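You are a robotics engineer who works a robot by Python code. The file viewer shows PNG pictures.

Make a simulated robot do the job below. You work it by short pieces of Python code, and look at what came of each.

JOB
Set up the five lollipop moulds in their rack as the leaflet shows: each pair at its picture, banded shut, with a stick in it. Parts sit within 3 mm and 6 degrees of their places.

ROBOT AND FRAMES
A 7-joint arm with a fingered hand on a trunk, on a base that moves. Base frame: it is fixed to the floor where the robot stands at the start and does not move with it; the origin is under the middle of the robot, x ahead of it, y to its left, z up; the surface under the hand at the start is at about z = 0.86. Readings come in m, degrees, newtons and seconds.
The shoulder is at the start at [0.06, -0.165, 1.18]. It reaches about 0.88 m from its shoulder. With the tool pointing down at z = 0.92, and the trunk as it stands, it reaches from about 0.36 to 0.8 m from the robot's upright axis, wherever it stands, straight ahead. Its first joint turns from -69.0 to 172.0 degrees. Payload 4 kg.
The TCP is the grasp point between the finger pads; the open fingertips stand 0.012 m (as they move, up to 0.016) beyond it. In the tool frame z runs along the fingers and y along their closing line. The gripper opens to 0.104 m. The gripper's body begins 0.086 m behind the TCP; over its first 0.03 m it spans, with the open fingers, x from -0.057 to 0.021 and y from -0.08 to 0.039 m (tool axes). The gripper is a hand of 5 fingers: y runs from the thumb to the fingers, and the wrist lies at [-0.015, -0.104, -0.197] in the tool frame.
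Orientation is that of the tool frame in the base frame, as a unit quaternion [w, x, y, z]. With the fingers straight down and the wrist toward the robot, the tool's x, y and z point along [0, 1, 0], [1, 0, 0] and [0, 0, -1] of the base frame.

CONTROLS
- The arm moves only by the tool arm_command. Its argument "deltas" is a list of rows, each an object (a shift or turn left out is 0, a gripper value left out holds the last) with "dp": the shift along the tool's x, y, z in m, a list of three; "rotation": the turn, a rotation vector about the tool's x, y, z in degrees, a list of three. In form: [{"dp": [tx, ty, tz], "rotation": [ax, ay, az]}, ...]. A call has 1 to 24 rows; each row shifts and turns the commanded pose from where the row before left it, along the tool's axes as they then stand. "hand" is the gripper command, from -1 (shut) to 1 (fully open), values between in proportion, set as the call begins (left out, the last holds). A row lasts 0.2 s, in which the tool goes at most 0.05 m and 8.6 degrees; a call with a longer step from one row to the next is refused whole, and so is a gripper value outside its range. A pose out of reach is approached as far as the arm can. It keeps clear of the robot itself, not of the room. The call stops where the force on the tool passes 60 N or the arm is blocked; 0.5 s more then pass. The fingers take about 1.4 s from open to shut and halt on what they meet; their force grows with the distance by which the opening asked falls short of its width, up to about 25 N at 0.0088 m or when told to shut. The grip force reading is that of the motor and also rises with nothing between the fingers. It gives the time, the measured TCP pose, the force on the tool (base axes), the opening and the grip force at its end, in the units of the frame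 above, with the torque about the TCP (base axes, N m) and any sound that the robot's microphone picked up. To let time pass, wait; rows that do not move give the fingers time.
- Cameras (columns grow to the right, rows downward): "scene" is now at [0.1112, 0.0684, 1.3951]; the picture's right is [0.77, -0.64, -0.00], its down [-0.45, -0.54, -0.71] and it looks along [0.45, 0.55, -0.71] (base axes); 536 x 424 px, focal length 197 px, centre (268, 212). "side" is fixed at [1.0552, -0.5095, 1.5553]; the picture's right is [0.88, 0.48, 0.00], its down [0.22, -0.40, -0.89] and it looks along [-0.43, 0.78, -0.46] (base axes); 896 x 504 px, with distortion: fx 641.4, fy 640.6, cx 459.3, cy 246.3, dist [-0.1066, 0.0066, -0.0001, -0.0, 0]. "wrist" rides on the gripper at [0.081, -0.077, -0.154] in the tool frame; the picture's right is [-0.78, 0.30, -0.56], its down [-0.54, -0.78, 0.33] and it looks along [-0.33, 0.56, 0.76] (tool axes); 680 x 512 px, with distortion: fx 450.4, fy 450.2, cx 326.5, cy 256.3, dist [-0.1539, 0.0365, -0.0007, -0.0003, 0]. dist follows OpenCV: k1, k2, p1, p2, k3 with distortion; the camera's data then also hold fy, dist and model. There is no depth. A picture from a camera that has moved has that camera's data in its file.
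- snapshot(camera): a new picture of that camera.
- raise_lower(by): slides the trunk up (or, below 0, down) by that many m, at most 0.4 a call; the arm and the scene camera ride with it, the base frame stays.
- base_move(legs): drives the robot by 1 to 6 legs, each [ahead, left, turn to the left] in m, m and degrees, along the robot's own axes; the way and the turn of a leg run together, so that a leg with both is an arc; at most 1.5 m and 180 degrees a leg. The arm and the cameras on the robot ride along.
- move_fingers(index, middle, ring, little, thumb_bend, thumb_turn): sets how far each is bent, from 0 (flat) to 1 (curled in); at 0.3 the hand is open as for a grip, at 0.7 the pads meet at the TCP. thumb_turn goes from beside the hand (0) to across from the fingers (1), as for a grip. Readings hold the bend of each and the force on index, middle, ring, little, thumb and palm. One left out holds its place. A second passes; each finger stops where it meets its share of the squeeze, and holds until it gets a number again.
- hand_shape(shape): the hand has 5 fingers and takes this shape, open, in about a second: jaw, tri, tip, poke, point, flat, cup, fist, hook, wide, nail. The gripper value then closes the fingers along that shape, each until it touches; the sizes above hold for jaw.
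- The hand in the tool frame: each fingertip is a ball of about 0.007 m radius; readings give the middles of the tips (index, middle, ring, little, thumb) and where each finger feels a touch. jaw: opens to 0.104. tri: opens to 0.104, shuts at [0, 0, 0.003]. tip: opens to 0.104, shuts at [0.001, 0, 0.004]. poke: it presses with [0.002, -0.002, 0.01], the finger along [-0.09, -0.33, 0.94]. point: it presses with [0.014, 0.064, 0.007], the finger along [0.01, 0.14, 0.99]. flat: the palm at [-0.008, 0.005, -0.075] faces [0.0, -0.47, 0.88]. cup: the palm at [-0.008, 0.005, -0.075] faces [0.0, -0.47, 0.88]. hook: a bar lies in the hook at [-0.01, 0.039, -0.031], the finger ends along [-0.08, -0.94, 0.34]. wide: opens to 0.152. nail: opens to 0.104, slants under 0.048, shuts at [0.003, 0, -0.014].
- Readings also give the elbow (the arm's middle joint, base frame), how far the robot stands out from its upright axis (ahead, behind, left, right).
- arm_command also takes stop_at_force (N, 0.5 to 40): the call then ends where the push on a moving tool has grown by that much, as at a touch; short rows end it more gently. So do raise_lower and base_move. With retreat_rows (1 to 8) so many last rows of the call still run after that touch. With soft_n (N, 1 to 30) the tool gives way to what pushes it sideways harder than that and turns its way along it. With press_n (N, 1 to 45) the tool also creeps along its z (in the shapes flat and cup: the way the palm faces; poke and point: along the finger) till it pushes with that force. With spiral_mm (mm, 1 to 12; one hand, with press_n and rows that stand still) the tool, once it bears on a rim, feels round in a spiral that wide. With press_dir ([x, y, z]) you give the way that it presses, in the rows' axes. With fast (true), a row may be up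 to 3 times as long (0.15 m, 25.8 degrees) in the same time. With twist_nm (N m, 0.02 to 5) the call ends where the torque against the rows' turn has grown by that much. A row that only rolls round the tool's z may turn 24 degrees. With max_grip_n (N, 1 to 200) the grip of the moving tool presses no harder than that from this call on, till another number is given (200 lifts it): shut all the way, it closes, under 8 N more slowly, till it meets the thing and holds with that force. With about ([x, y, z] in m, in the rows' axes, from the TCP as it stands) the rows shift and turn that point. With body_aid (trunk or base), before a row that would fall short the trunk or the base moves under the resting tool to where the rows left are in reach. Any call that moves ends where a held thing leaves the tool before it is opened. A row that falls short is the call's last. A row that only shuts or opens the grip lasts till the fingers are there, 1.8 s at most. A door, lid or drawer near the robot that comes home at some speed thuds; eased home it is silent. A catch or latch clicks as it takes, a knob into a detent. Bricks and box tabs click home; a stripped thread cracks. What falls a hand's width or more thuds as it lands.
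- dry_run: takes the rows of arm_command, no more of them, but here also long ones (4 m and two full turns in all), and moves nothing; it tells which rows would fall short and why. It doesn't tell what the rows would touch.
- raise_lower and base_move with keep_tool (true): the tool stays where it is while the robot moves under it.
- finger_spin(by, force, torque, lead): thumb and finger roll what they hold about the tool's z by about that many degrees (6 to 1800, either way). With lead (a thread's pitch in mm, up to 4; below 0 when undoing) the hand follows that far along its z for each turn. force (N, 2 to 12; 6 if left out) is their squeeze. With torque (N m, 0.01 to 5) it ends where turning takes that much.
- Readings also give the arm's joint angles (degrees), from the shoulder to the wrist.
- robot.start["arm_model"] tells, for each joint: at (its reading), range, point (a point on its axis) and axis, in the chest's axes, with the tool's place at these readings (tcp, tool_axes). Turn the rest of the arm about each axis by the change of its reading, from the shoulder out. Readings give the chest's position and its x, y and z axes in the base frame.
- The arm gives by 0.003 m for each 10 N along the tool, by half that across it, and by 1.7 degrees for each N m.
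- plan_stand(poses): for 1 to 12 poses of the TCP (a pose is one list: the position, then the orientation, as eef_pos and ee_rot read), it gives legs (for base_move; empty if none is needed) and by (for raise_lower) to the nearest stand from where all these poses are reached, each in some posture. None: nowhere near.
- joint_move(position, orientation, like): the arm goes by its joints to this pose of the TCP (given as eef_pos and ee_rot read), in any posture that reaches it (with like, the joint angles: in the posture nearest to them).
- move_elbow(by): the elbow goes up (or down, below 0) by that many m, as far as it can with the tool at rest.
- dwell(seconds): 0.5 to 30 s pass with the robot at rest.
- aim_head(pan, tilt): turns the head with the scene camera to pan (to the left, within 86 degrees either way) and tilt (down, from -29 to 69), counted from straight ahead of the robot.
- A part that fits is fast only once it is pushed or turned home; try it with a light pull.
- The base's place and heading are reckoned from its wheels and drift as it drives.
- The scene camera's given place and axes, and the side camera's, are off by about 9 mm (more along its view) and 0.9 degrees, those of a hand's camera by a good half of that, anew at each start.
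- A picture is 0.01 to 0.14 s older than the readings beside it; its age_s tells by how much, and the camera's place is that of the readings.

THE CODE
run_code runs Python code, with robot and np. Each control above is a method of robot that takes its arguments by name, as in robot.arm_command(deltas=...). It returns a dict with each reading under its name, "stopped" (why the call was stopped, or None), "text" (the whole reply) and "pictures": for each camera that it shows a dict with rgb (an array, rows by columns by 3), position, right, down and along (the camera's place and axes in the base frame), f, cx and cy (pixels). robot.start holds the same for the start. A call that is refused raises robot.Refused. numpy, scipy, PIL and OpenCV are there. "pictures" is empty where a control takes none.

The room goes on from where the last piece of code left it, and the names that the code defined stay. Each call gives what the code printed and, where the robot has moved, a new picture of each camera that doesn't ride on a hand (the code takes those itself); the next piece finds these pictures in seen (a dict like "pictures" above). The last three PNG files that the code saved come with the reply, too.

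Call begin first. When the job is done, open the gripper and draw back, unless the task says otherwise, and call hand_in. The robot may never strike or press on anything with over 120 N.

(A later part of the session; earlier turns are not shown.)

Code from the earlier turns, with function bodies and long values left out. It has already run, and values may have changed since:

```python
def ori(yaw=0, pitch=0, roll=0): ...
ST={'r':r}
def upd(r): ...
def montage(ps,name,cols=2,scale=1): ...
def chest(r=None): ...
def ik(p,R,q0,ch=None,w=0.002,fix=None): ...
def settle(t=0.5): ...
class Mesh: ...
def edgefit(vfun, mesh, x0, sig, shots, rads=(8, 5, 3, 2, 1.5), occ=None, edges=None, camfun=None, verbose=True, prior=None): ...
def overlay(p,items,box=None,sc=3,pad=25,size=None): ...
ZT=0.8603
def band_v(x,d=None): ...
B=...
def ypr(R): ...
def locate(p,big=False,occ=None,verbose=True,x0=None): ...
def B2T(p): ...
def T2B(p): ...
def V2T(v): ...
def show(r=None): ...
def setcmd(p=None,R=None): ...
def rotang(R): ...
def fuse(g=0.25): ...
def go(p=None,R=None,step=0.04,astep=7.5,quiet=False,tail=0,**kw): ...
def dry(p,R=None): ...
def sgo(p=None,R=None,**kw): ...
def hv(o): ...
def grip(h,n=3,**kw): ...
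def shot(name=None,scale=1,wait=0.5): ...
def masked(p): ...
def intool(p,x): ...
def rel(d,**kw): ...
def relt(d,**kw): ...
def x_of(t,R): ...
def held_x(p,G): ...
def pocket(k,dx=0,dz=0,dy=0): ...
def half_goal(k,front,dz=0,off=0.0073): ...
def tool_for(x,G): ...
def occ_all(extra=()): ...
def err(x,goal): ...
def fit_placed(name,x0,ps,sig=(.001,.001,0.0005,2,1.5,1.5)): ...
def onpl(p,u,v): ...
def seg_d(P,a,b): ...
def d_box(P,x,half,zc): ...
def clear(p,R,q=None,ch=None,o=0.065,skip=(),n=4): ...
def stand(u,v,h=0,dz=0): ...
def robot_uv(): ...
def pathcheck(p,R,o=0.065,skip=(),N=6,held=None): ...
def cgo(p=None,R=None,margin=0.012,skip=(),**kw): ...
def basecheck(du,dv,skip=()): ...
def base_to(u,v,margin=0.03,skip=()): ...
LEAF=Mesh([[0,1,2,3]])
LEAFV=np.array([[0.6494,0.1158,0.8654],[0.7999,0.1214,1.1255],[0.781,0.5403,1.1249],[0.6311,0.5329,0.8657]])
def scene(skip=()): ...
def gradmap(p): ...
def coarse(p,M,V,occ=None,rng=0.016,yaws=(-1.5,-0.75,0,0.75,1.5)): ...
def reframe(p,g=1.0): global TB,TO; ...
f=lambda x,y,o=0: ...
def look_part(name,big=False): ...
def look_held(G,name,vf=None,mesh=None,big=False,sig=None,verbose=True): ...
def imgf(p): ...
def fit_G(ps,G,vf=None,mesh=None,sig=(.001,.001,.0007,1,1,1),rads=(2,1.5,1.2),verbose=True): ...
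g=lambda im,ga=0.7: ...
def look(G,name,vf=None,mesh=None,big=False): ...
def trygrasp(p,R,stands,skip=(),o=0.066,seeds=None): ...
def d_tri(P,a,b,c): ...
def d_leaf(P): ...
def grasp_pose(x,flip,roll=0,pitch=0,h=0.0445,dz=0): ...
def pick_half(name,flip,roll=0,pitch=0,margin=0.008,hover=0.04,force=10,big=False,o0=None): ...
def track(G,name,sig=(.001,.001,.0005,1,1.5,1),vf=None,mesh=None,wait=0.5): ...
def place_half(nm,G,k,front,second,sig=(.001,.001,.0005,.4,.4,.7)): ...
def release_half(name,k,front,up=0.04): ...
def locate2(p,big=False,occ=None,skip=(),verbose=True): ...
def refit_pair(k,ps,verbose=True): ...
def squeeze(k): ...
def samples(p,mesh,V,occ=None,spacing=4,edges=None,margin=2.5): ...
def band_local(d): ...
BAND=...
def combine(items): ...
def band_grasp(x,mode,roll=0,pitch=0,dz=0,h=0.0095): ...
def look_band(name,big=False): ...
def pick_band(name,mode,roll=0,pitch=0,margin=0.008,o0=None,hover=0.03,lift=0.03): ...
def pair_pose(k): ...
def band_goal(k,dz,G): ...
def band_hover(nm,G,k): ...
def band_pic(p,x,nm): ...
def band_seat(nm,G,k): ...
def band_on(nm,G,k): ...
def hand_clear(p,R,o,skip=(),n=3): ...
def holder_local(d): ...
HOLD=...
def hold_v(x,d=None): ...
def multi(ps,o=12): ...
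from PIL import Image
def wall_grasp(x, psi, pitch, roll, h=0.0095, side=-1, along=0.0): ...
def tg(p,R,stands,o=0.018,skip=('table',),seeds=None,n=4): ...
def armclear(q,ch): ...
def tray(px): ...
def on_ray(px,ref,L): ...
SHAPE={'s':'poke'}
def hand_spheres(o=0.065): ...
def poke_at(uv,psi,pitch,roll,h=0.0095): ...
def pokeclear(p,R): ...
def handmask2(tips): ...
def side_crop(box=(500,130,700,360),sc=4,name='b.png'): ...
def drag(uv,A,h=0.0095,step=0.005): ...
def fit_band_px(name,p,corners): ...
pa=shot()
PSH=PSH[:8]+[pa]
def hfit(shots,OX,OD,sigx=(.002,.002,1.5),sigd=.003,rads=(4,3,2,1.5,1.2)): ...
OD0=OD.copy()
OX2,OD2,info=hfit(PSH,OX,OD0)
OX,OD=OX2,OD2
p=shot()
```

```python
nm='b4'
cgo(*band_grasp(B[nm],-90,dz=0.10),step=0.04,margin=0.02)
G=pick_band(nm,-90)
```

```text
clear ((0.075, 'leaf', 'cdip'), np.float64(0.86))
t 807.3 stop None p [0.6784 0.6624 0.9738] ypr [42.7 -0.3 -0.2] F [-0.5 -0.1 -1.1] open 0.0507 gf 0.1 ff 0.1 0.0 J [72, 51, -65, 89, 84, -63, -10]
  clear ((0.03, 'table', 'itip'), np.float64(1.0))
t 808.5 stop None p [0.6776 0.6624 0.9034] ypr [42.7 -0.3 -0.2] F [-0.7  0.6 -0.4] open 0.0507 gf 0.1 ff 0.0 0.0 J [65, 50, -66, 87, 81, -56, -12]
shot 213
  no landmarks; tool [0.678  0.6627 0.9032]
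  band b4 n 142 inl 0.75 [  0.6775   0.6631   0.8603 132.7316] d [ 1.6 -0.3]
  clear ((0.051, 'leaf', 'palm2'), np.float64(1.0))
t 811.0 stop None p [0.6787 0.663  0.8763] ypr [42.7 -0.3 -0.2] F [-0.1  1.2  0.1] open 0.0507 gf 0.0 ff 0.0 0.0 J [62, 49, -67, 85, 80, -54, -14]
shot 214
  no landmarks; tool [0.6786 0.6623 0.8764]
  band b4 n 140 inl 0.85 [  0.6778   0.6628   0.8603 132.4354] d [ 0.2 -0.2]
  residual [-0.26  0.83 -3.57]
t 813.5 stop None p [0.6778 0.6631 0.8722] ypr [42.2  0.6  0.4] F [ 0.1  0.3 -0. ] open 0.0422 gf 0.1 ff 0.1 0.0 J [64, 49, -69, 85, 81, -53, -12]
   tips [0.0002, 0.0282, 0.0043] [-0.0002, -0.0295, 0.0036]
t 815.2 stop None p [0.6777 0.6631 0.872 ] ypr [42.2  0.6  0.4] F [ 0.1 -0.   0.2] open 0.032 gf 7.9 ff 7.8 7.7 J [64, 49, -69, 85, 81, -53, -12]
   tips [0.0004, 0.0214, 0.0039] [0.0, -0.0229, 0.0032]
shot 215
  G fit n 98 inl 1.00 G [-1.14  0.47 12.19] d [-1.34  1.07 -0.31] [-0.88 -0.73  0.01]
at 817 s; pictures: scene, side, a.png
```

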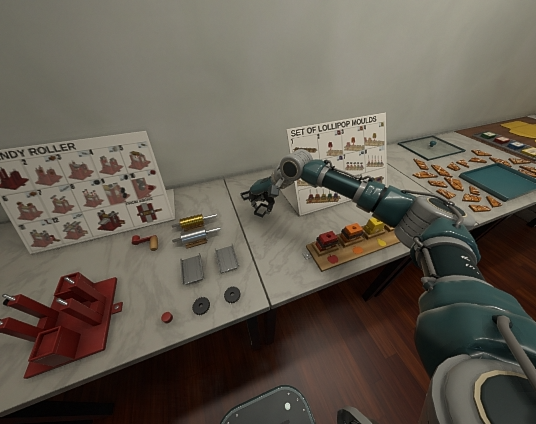

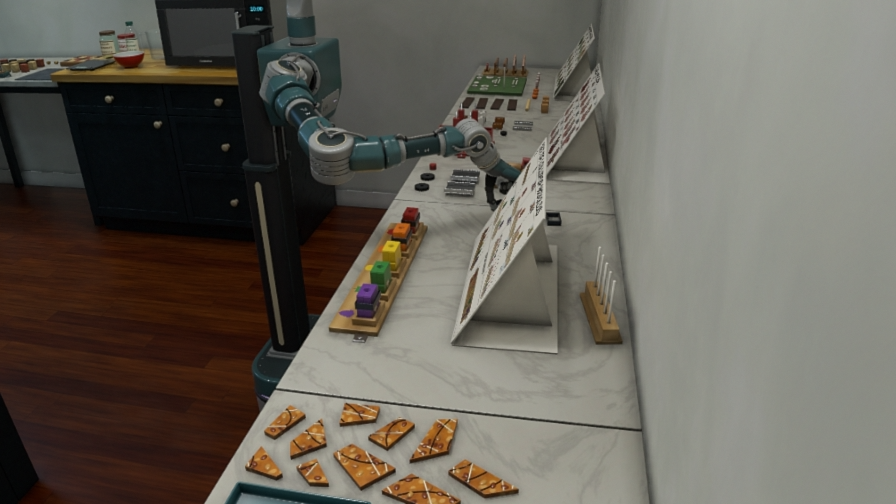

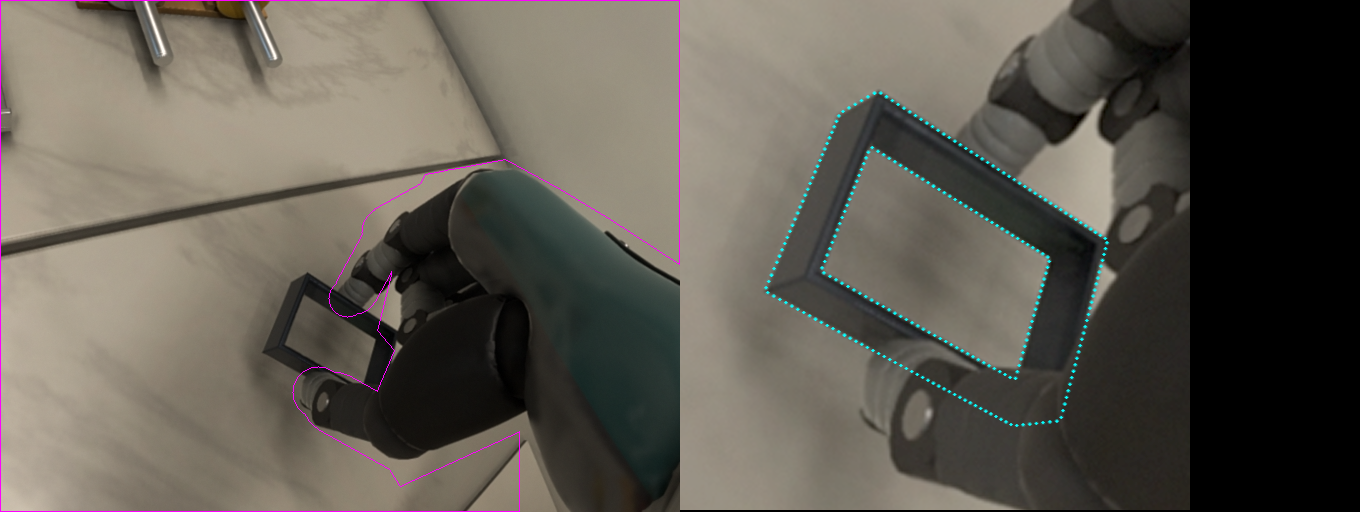

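```python
k=2
cgo([0.66,0.665,0.99],step=0.03,margin=0.02)
cgo([0.52,0.66,1.0],ori(1),step=0.04,margin=0.02)
base_to(0.01,0.52)
pp=pair_pose(k); print(pp)
cgo([pp[0],pp[1],0.985],ori(1),step=0.03,margin=0.015)
p,x=look(G,nm,band_v,BAND,big=True)
G,e=band_hover(nm,G,k)
```

```text
clear ((0.06, 'table', 'itip'), np.float64(0.33))
t 818.1 stop None p [0.6604 0.6654 0.9887] ypr [42.2  0.6  0.4] F [-0.2 -0.5 -0.4] open 0.0314 gf 8.6 ff 7.4 7.4 J [73, 52, -64, 93, 84, -66, -6]
  clear ((0.093, 'leaf', 'cdip'), np.float64(0.2))
t 820.4 stop None p [0.5193 0.6618 1.0017] ypr [1.  0.1 0.1] F [-0.1  0.9 -0.6] open 0.0285 gf 8.4 ff 7.5 7.4 J [70, 66, -64, 134, 56, -84, 62]
  base clear (0.058, 'yel2', 'itip')
t 824.2 stop None p [0.4703 0.3315 1.0012] ypr [ 1.1  0.1 -0.1] F [-0.1  0.3 -0.6] open 0.029 gf 7.8 ff 7.7 7.8 J [70, 66, -64, 134, 56, -84, 62]
  robot [ 0.0129  0.5146 -0.7403]
[ 0.4793  0.3449  0.8722 91.0406  0.      0.    ]
  clear ((0.043, 'yel2', 'itip'), np.float64(1.0))
t 824.9 stop None p [0.48   0.3446 0.9839] ypr [ 1.2  0.2 -0.1] F [-0.4 -0.4  0.1] open 0.0291 gf 8.0 ff 7.8 7.8 J [69, 63, -66, 132, 53, -84, 64]
shot 216
  loc n 1050 inl 0.78 med 0.22 d [0.79 6.72 0.7 ] [0.06 0.05 0.21] tool [0.4805 0.3515 0.9852] [1.29 0.11 0.02]
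  clear ((0.029, 'yel2', 'itip'), np.float64(1.0))
t 826.1 stop None p [0.4796 0.3451 0.9699] ypr [0.9 0.9 0.6] F [ 0.5  1.2 -0.1] open 0.0286 gf 7.9 ff 7.2 7.3 J [66, 65, -66, 132, 52, -81, 64]
shot 217
  loc n 1042 inl 0.80 med 0.23 d [-0.23 -0.1   0.23] [ 0.04  0.08 -0.02] tool [0.4787 0.3456 0.9706] [0.96 0.78 0.7 ]
  track n 123 inl 1.00 d [ 0.25 -0.59  0.28] [ 0.32  0.1  -1.13]
   yel1 n 47 inl 0.89 (array([-7.1 ,  0.37,  0.  ]), array([0. , 0. , 0.1]))
   yel2 n 42 inl 0.95 (array([ 6.75, -0.16,  0.  ]), array([ 0. ,  0. , -0.1]))
shot 218
  loc n 1043 inl 0.80 med 0.24 d [-0.06 -0.18  0.43] [0.03 0.04 0.02] tool [0.48   0.3469 0.9453] [0.01 0.41 0.73]
   (array([ 0.51,  1.18, -0.42]), array([ 0.1 , -0.16,  0.27]))
shot 219
  loc n 1031 inl 0.82 med 0.26 d [-0.04 -0.28 -0.09] [ 0.05  0.14 -0.01] tool [0.48   0.3456 0.9458] [-0.52  0.46  0.73]
   (array([ 0.5 , -0.04,  0.09]), array([ 0.1 , -0.11, -0.25]))
shot 220
  loc n 1035 inl 0.82 med 0.27 d [-0.69 -0.11  0.45] [0.02 0.07 0.05] tool [0.4795 0.3456 0.9453] [-0.51  0.69  0.37]
   (array([-0.03, -0.19, -0.4 ]), array([-0.25,  0.12, -0.23]))
at 831 s; pictures: scene, side, a.png
```

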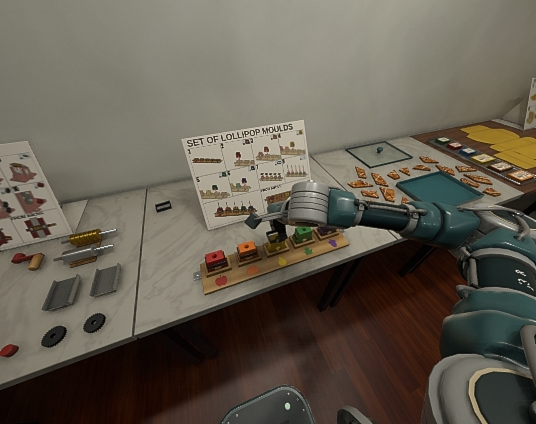

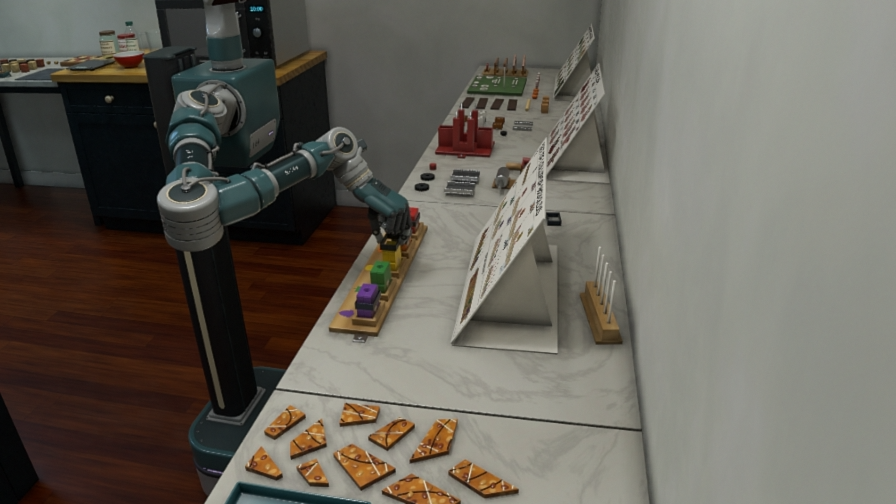

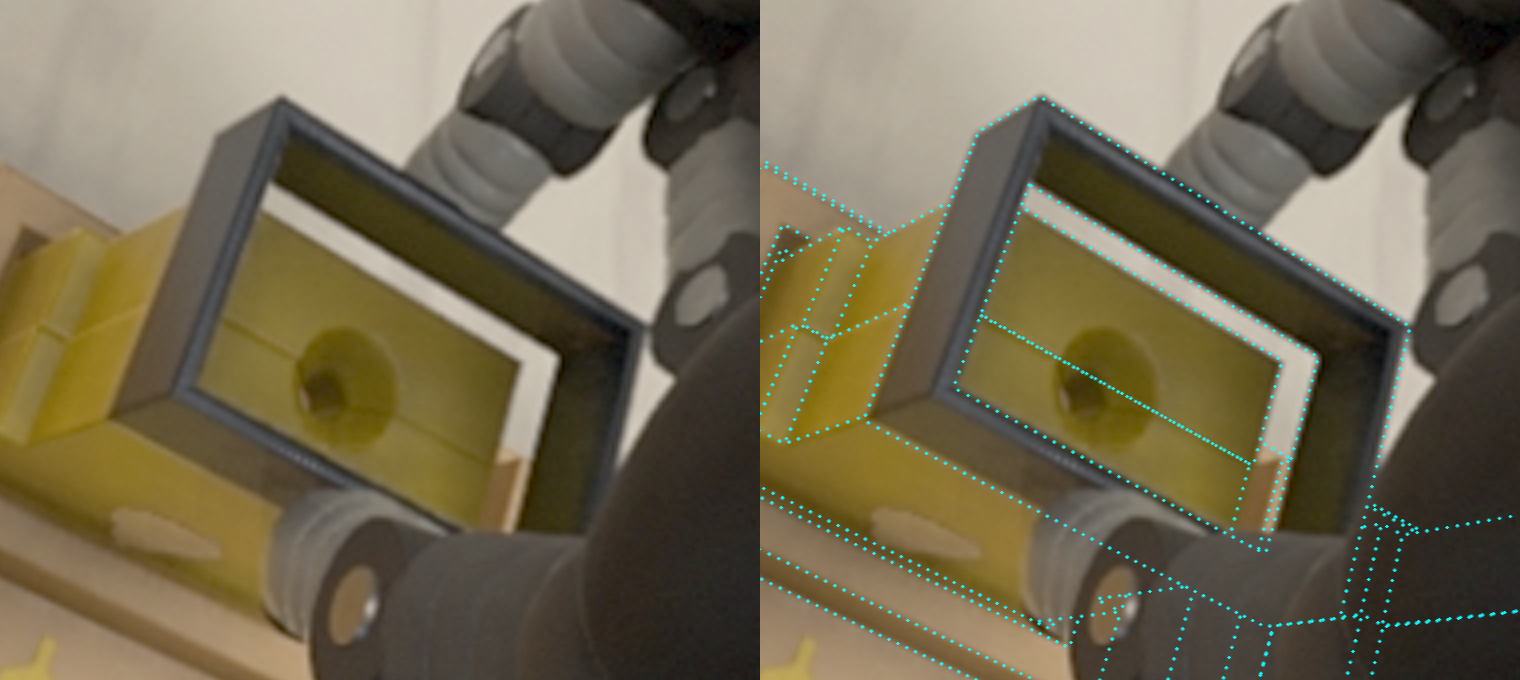

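```python
band_on(nm,G,k)
```

```text
t 834.0 stop None p [0.48   0.3461 0.9349] ypr [-0.4  0.7  0.4] F [ 0.4  0.1 -0.3] open 0.0289 gf 7.6 ff 8.1 7.7 J [62, 64, -69, 131, 45, -79, 67]
shot 221
  loc n 1033 inl 0.78 med 0.29 d [ 0.01 -1.16 -0.51] [ 0.08 -0.05 -0.04] tool [0.4793 0.3452 0.9342] [-0.49  0.68  0.37]
  track n 71 inl 1.00 d [-0.23  0.14  0.08] [-0.32 -0.13  0.93]
  on (array([-0.12, -0.75, -8.53]), array([-0.39, -0.2 , -1.15]))
t 837.4 stop None p [0.479  0.3468 0.9141] ypr [-0.2  0.6  0.4] F [ 0.1 -0.2  1.2] open 0.0295 gf 8.3 ff 8.3 8.0 J [59, 64, -70, 130, 42, -77, 67]
shot 222
  loc n 989 inl 0.76 med 0.28 d [0.66 0.22 0.29] [0.06 0.08 0.07] tool [0.479  0.3462 0.9146] [-0.01  0.73  0.42]
  seat (array([-0.5 ,  0.47,  0.12]), array([-0.2 ,  0.16,  0.26]))
t 839.4 stop None p [0.4787 0.3459 0.9141] ypr [-0.2  0.6  0.4] F [ 0.1 -0.   0.5] open 0.0348 gf 0.1 ff 0.0 0.0 J [59, 64, -70, 130, 42, -76, 67]
   tips [0.0005, 0.0253, 0.0036] [-0.0015, -0.027, 0.0028]
t 840.4 stop None p [0.4787 0.3459 0.9141] ypr [-0.2  0.6  0.4] F [-0.1 -0.1  0.3] open 0.0467 gf 0.1 ff 0.0 0.1 J [59, 64, -70, 130, 42, -76, 67]
   tips [0.0002, 0.0316, 0.0031] [0.0006, -0.0323, 0.0038]
shot 223
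  loc n 1108 inl 0.77 med 0.26 d [ 0.31 -0.04  0.16] [0.04 0.1  0.05] tool [0.4789 0.3457 0.9692] [-0.03  0.76  0.45]
  band on pair 2 n 61 inl 0.93 (array([-0.72, -0.37, -0.61]), array([-0.45,  0.64,  0.43]))
at 843 s; pictures: scene, side, a.png, b.png
```

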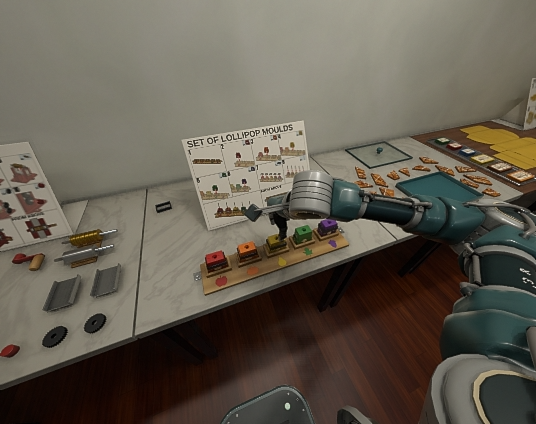

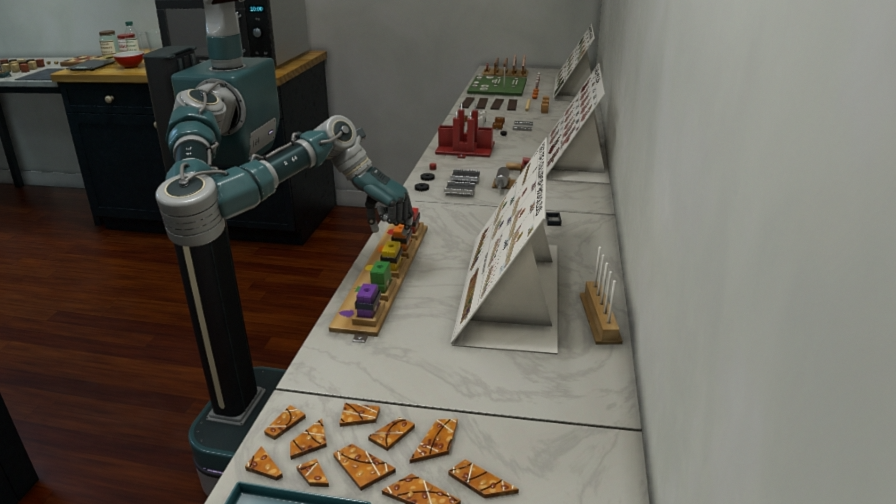

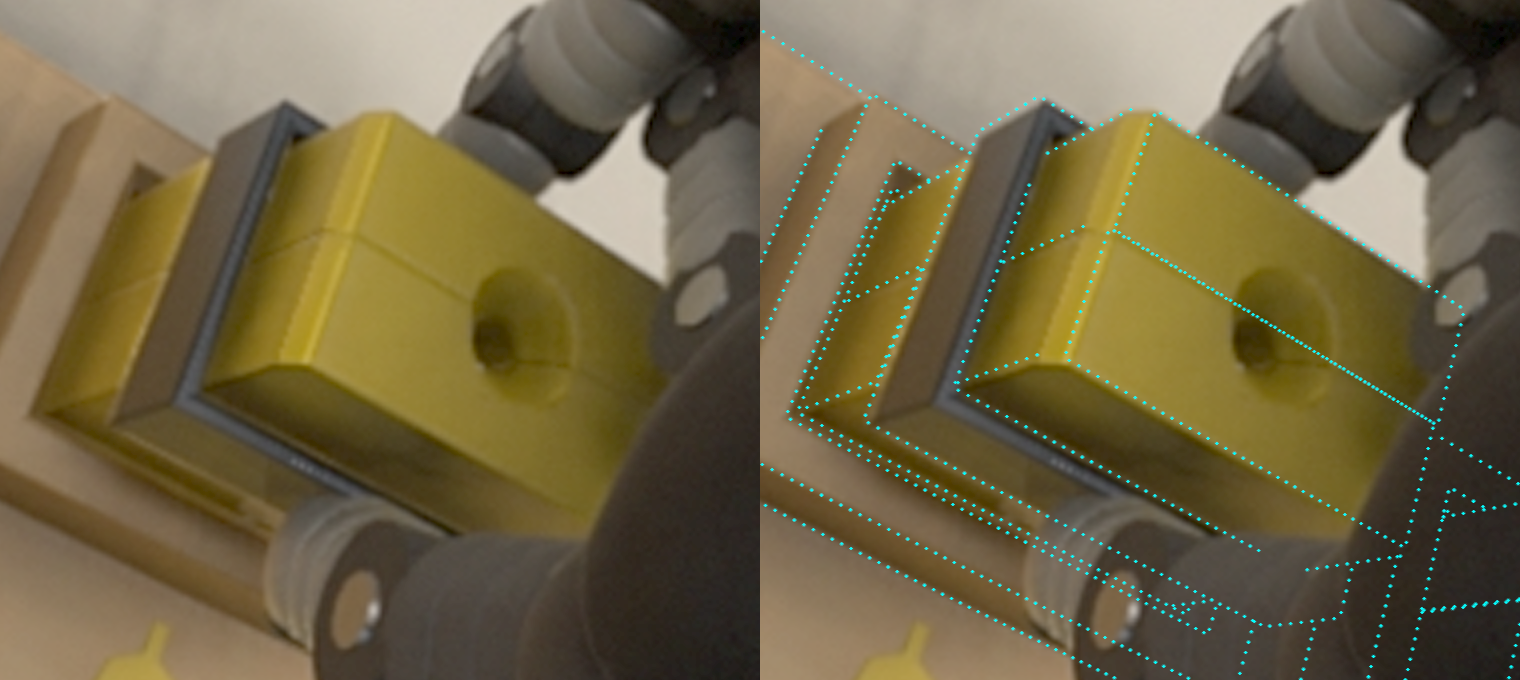

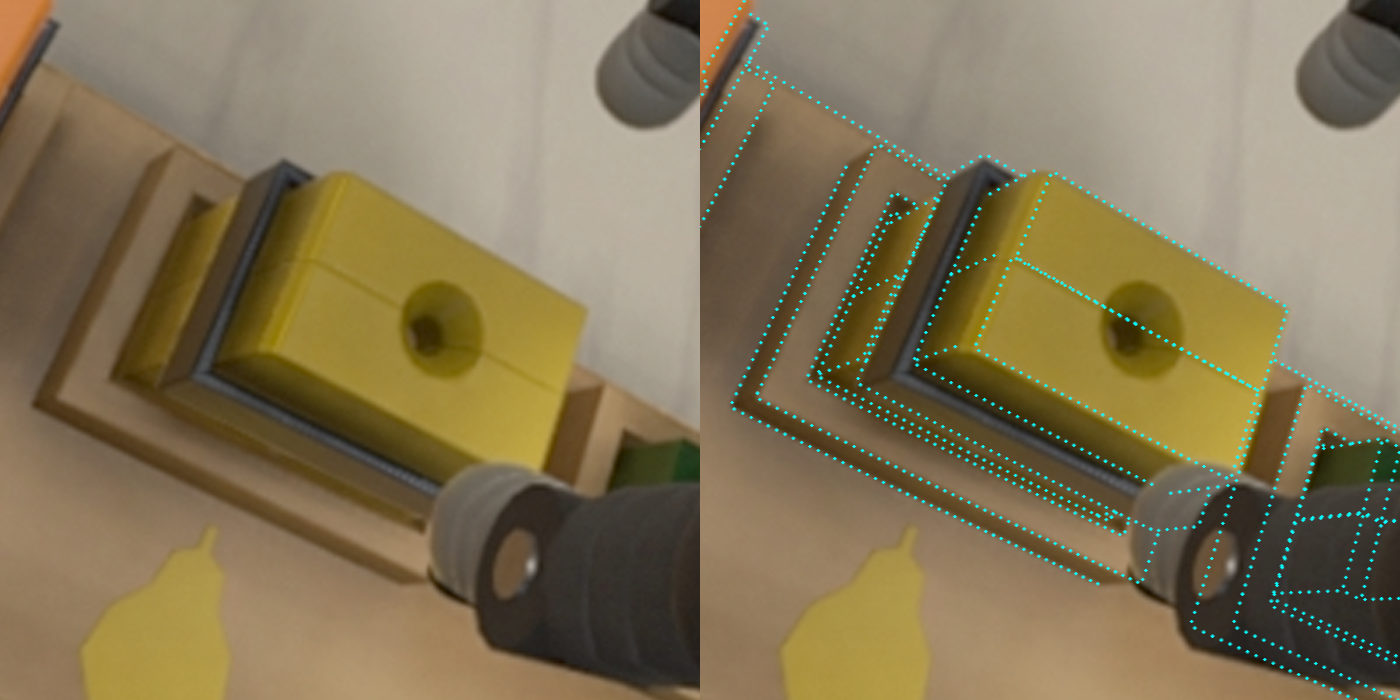

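```python
nm='b5'
cgo([0.48,0.345,1.03],ori(1),step=0.03)
base_to(0.10,0.85)
p=shot(); locate2(p,big=True); reframe(p)
cgo(*band_grasp(B[nm],-90,dz=0.10),step=0.04,margin=0.02)
G=pick_band(nm,-90)
```

```text
clear ((0.049, 'yel2', 'itip'), np.float64(0.33))
t 843.7 stop None p [0.4795 0.3438 1.0308] ypr [0.7 0.1 0.1] F [-0.3 -0.1  0.8] open 0.0467 gf 0.0 ff 0.0 0.0 J [72, 63, -61, 132, 60, -88, 62]
  base clear (0.089, 'or1', 'ttip')
t 847.3 stop None p [0.565  0.6756 1.03  ] ypr [0.7 0.1 0.2] F [ 0.1 -0.  -0.1] open 0.0467 gf 0.0 ff 0.1 0.1 J [72, 63, -61, 132, 59, -88, 62]
  robot [ 0.0959  0.8533 -0.3269]
shot 224
  loc n 93 inl 0.89 med 0.13 d [-2.5  -5.51  0.15] [ 0.   -0.01  0.34] tool [0.5627 0.6707 1.031 ] [1.07 0.07 0.22]
  clear ((0.069, 'leaf', 'palm2'), np.float64(1.0))
t 850.4 stop None p [0.8099 0.6776 0.971 ] ypr [ 8.2 -0.1 -0.1] F [ 0.3  0.5 -0.9] open 0.0466 gf 0.1 ff 0.1 0.1 J [74, 36, -65, 74, 56, -67, 27]
t 851.7 stop None p [0.8096 0.6771 0.9722] ypr [ 8.2 -0.1 -0.1] F [-0.3  0.2 -0.1] open 0.0492 gf 0.1 ff 0.0 0.0 J [74, 36, -65, 74, 56, -67, 27]
   tips [0.0004, 0.0323, 0.0036] [-0.0002, -0.0333, 0.0024]
  clear ((0.03, 'table', 'itip'), np.float64(1.0))
t 852.9 stop None p [0.8096 0.6775 0.9013] ypr [ 8.2 -0.1 -0.1] F [-0.2 -0.3 -0.2] open 0.0493 gf 0.0 ff 0.1 0.0 J [68, 35, -65, 72, 53, -61, 27]
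shot 225
  no landmarks; tool [0.8099 0.6779 0.9022]
  band b5 n 111 inl 0.83 [ 0.8077  0.678   0.8603 97.9865] d [-0.1  0.3]
  clear ((0.054, 'leaf', 'wrist'), np.float64(1.0))
t 854.8 stop None p [0.8076 0.6756 0.8754] ypr [7.8 0.  0. ] F [-0.1 -0.1  0.5] open 0.0493 gf 0.2 ff 0.0 0.1 J [66, 35, -66, 71, 51, -59, 28]
shot 226
  no landmarks; tool [0.8076 0.6772 0.8753]
  band b5 n 108 inl 0.74 [ 0.8072  0.6762  0.8603 97.9977] d [-0.5 -1.8]
  residual [ 0.21 -1.03 -2.53]
t 857.2 stop None p [0.808  0.6773 0.8728] ypr [8.2 0.1 0.1] F [-0.1  0.1  0.1] open 0.0401 gf 0.0 ff 0.1 0.0 J [65, 35, -66, 71, 52, -58, 27]
   tips [0.0002, 0.0249, 0.0029] [0.0008, -0.0264, 0.003]
t 859.1 stop None p [0.8081 0.6774 0.8729] ypr [8.2 0.1 0.1] F [-0.1  0.   0.1] open 0.0297 gf 7.9 ff 7.8 7.5 J [65, 35, -66, 71, 52, -58, 27]
   tips [-0.0004, 0.0221, 0.0038] [-0.0001, -0.0226, 0.0036]
shot 227
  G fit n 99 inl 0.68 G [ 0.09 -0.   12.44] d [-0.11  0.6  -0.06] [-0.85 -3.32  2.09]
at 861 s; pictures: scene, side, a.png
```

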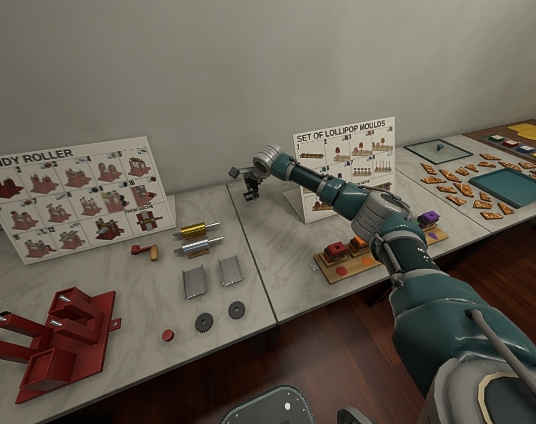

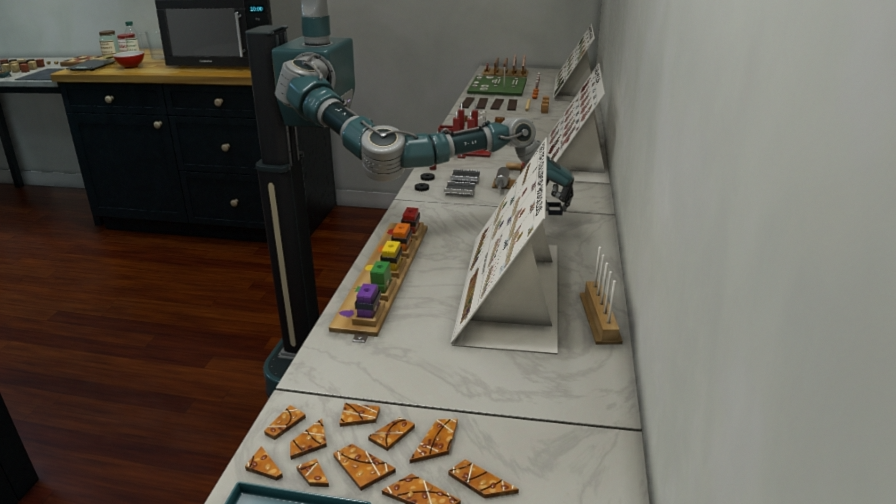

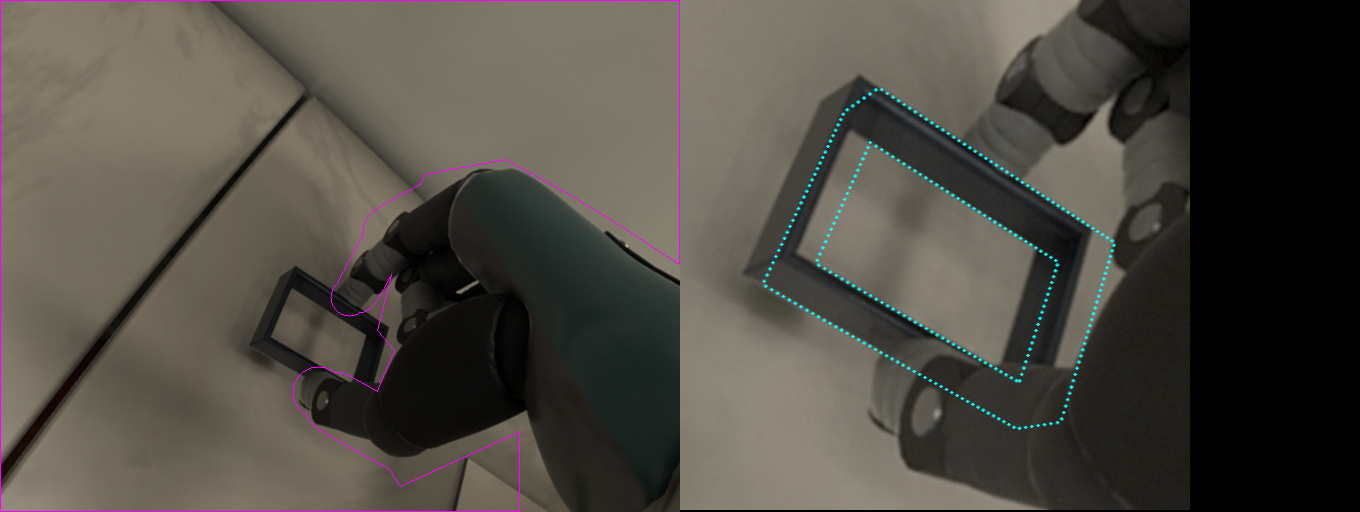

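```python
p=shot(); G0=(ST['Gp'][0]+np.array([0.0045,0.0005,0]),ST['Gp'][1])
G=fit_G([p],G0,band_v,BAND,sig=(.002,.002,.001,3,3,3),rads=(5,4,3,2,1.5))
montage([g(overlay(p,[(BAND,band_v(held_x(p,G)))],sc=3.5,size=102))],'a.png',cols=1)
```

```text
shot 228
  G fit n 118 inl 0.97 G [ 4.52  0.33 12.99] d [-0.18  0.43  0.49] [-0.79 -1.45  0.92]
at 861 s; pictures: scene, side, a.png
```

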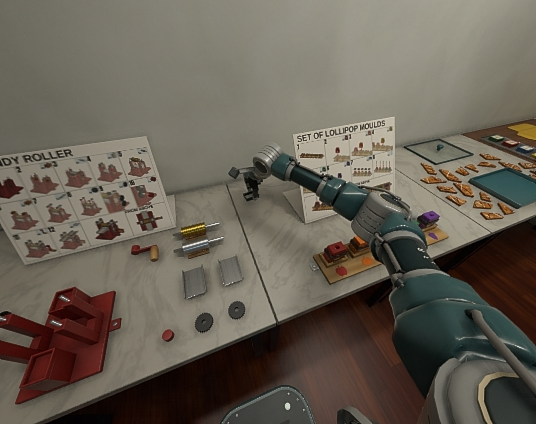

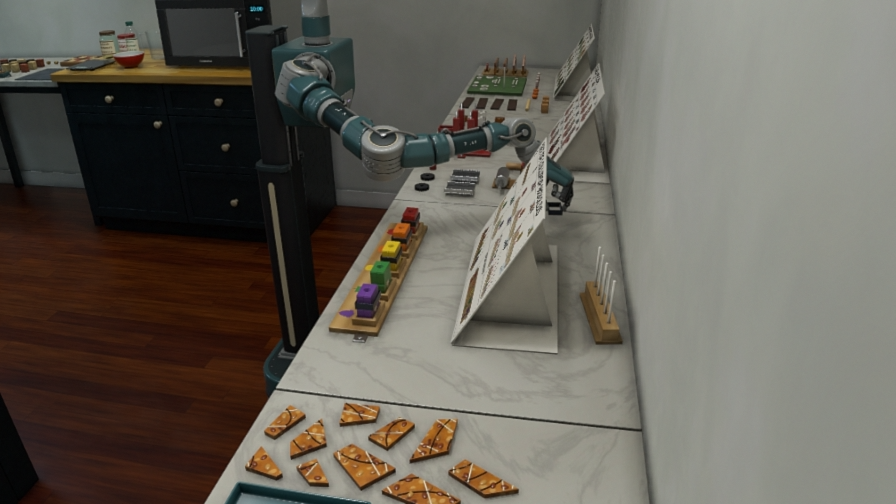

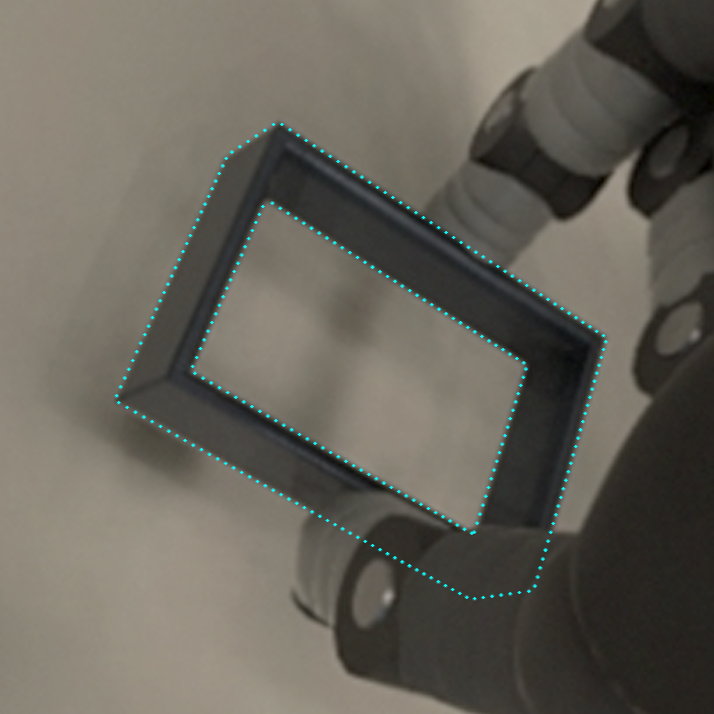

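```python
k=3
cgo([0.78,0.68,0.99],step=0.03,margin=0.02)
cgo([0.57,0.68,1.0],ori(1),step=0.04,margin=0.02)
base_to(0.01,0.70)
base_to(0.01,0.43)
pp=pair_pose(k); print(pp)
cgo([pp[0],pp[1]-0.004,0.985],ori(1),step=0.03,margin=0.015)
p,x=look(G,nm,band_v,BAND,big=True)
G,e=band_hover(nm,G,k)
```

```text
clear ((0.052, 'table', 'itip'), np.float64(0.25))
t 862.7 stop None p [0.78   0.6792 0.99  ] ypr [ 8.  -0.2 -0. ] F [ 0.3  0.1 -0.7] open 0.0308 gf 8.1 ff 7.3 7.4 J [73, 39, -62, 83, 56, -72, 30]
  clear ((0.077, 'leaf', 'cmcp'), np.float64(0.25))
t 864.4 stop None p [0.5709 0.6795 1.001 ] ypr [1.1 0.4 0.1] F [ 0.3 -0.7  0.6] open 0.0308 gf 8.2 ff 7.3 7.3 J [68, 61, -61, 131, 55, -88, 62]
  base clear (0.059, 'red1', 'ttip')
t 867.4 stop None p [0.4866 0.5327 0.9995] ypr [ 1.1  0.4 -0. ] F [ 0.  -0.1 -0.5] open 0.0308 gf 7.7 ff 7.3 7.2 J [68, 61, -61, 131, 55, -88, 62]
  robot [0.0083 0.6981 0.0164]
  base clear (0.058, 'grn2', 'ttip')
t 870.6 stop None p [0.4841 0.2606 1.0017] ypr [1.1 0.3 0.1] F [-0.   0.1 -0.3] open 0.0294 gf 8.4 ff 7.2 7.3 J [68, 61, -61, 131, 55, -88, 62]
  robot [ 0.0124  0.4277 -0.3836]
[ 0.4809  0.2551  0.8722 90.7972  0.      0.    ]
  clear ((0.044, 'grn1', 'itip'), np.float64(1.0))
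t 871.4 stop None p [0.4826 0.2506 0.9836] ypr [ 0.9 -0.1 -0.1] F [-0.5 -0.2 -0.1] open 0.0294 gf 7.8 ff 7.1 7.2 J [65, 64, -61, 132, 53, -84, 62]
shot 229
  loc n 1010 inl 0.81 med 0.19 d [2.42 5.22 0.12] [ 0.03  0.08 -0.24] tool [0.4846 0.2565 0.9841] [ 0.73 -0.02 -0.08]
  clear ((0.03, 'grn1', 'itip'), np.float64(1.0))
t 872.7 stop None p [0.4804 0.2505 0.9711] ypr [1.7 0.8 1.7] F [ 0.2  0.3 -0.4] open 0.0294 gf 7.8 ff 7.2 7.2 J [62, 66, -61, 131, 54, -80, 60]
shot 230
  loc n 1012 inl 0.83 med 0.17 d [ 1.39 -0.44 -0.47] [-0.01  0.12  0.07] tool [0.4819 0.25   0.9712] [1.59 0.81 1.71]
  track n 119 inl 0.92 d [0.51 0.26 0.11] [ 0.35 -0.63 -0.81]
   grn2 n 50 inl 0.92 (array([-6.51,  0.41,  0.  ]), array([ 0. ,  0. , -0.4]))
   grn1 n 42 inl 0.90 (array([7.25, 0.11, 0.  ]), array([ 0.  ,  0.  , -0.29]))
shot 231
  loc n 1040 inl 0.84 med 0.17 d [-0.2  -1.4  -0.63] [-0.03  0.01 -0.05] tool [0.4807 0.2497 0.9454] [0.63 0.43 1.63]
   (array([-0.08, -0.16, -0.8 ]), array([-0.45, -0.02,  0.01]))
at 875 s; pictures: scene, side, a.png
```

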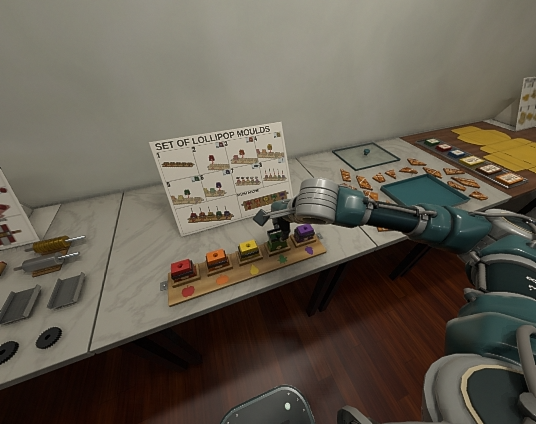

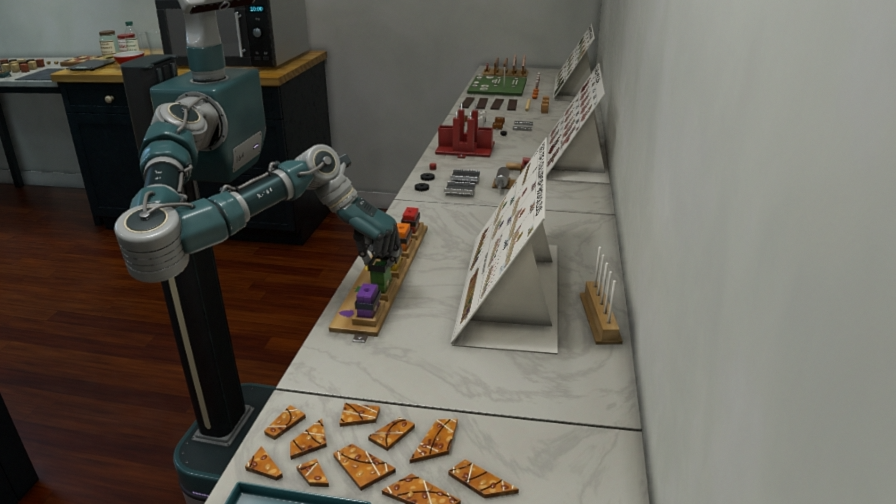

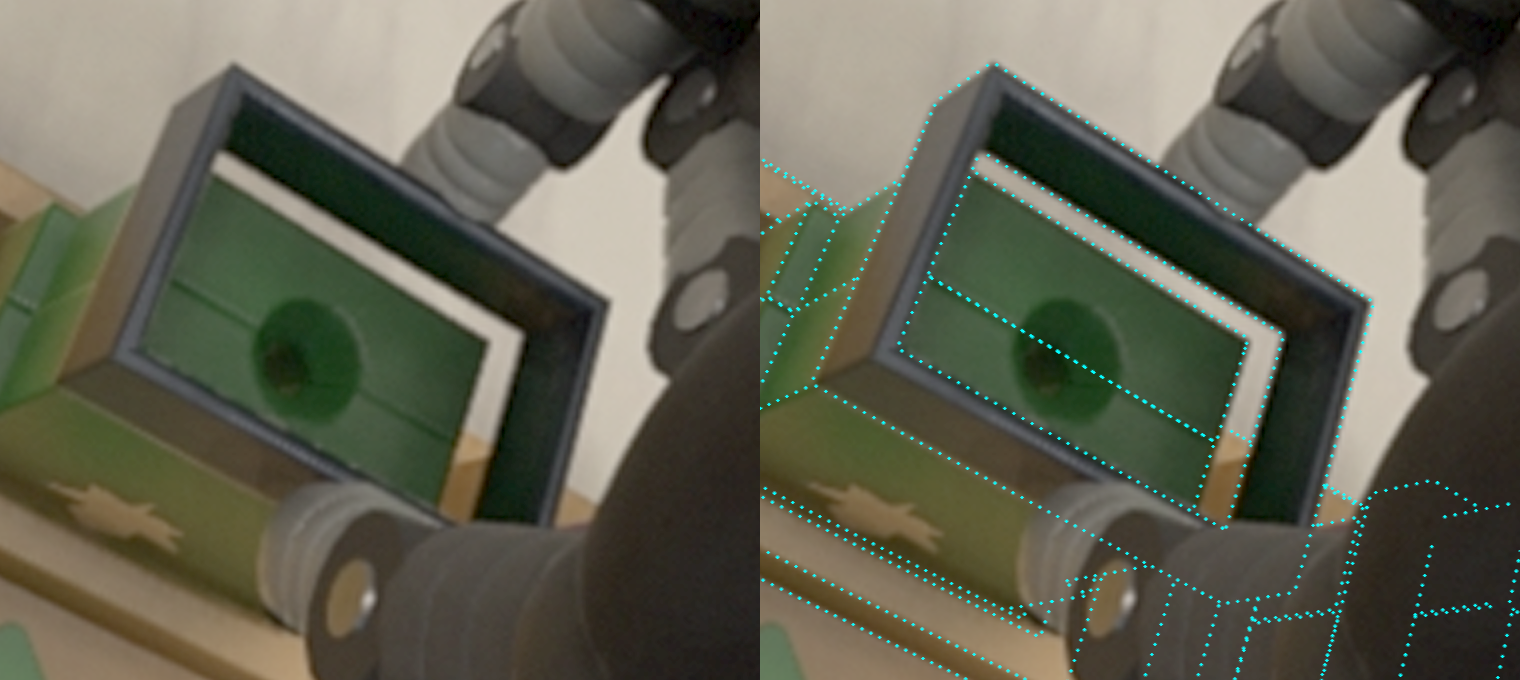

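```python
band_on(nm,G,k)
```

```text
t 878.9 stop None p [0.481  0.2509 0.9348] ypr [0.7 0.5 1.6] F [ 0.  -0.1 -0.3] open 0.0322 gf 7.7 ff 7.4 7.4 J [58, 66, -63, 131, 47, -77, 63]
shot 232
  loc n 1076 inl 0.84 med 0.22 d [-0.14 -0.67 -0.36] [0.04 0.03 0.  ] tool [0.4808 0.2503 0.9346] [0.63 0.41 1.61]
  track n 80 inl 0.77 d [-0.05  0.14  0.56] [-0.44  1.15 -0.69]
  on (array([ 0.18,  0.59, -9.06]), array([ 0.69, -0.51,  0.68]))
t 882.4 stop None p [0.4794 0.2506 0.9153] ypr [0.7 0.5 2.3] F [ 0.3 -0.6  1.3] open 0.0326 gf 8.5 ff 7.7 7.7 J [55, 66, -64, 130, 44, -74, 64]
shot 233
  loc n 1083 inl 0.80 med 0.23 d [ 0.5  -0.16 -0.51] [0.07 0.1  0.  ] tool [0.4808 0.2504 0.9143] [0.62 0.64 2.4 ]
  seat (array([-0.05,  0.7 , -0.64]), array([ 0.33,  0.19, -0.01]))
t 884.5 stop None p [0.4794 0.2509 0.9148] ypr [0.7 0.7 2.3] F [-0.2 -0.4  0.7] open 0.0399 gf 0.1 ff 0.0 0.0 J [55, 66, -64, 130, 44, -74, 64]
   tips [-0.0001, 0.0271, 0.0041] [-0.0004, -0.0274, 0.0028]
t 885.5 stop None p [0.4794 0.2508 0.9149] ypr [0.7 0.7 2.3] F [ 0.1 -0.1 -0.2] open 0.0508 gf 0.1 ff 0.0 0.0 J [55, 66, -64, 130, 44, -74, 64]
   tips [0.0002, 0.0339, 0.0043] [0.0009, -0.034, 0.0032]
shot 234
  loc n 1096 inl 0.82 med 0.22 d [ 0.73  0.01 -0.14] [ 0.03  0.07 -0.07] tool [0.4797 0.2506 0.9693] [0.6  0.71 2.37]
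  band on pair 3 n 54 inl 0.93 (array([-0.57,  0.02, -2.29]), array([-0.26,  2.26,  0.2 ]))
at 888 s; pictures: scene, side, a.png, b.png
```

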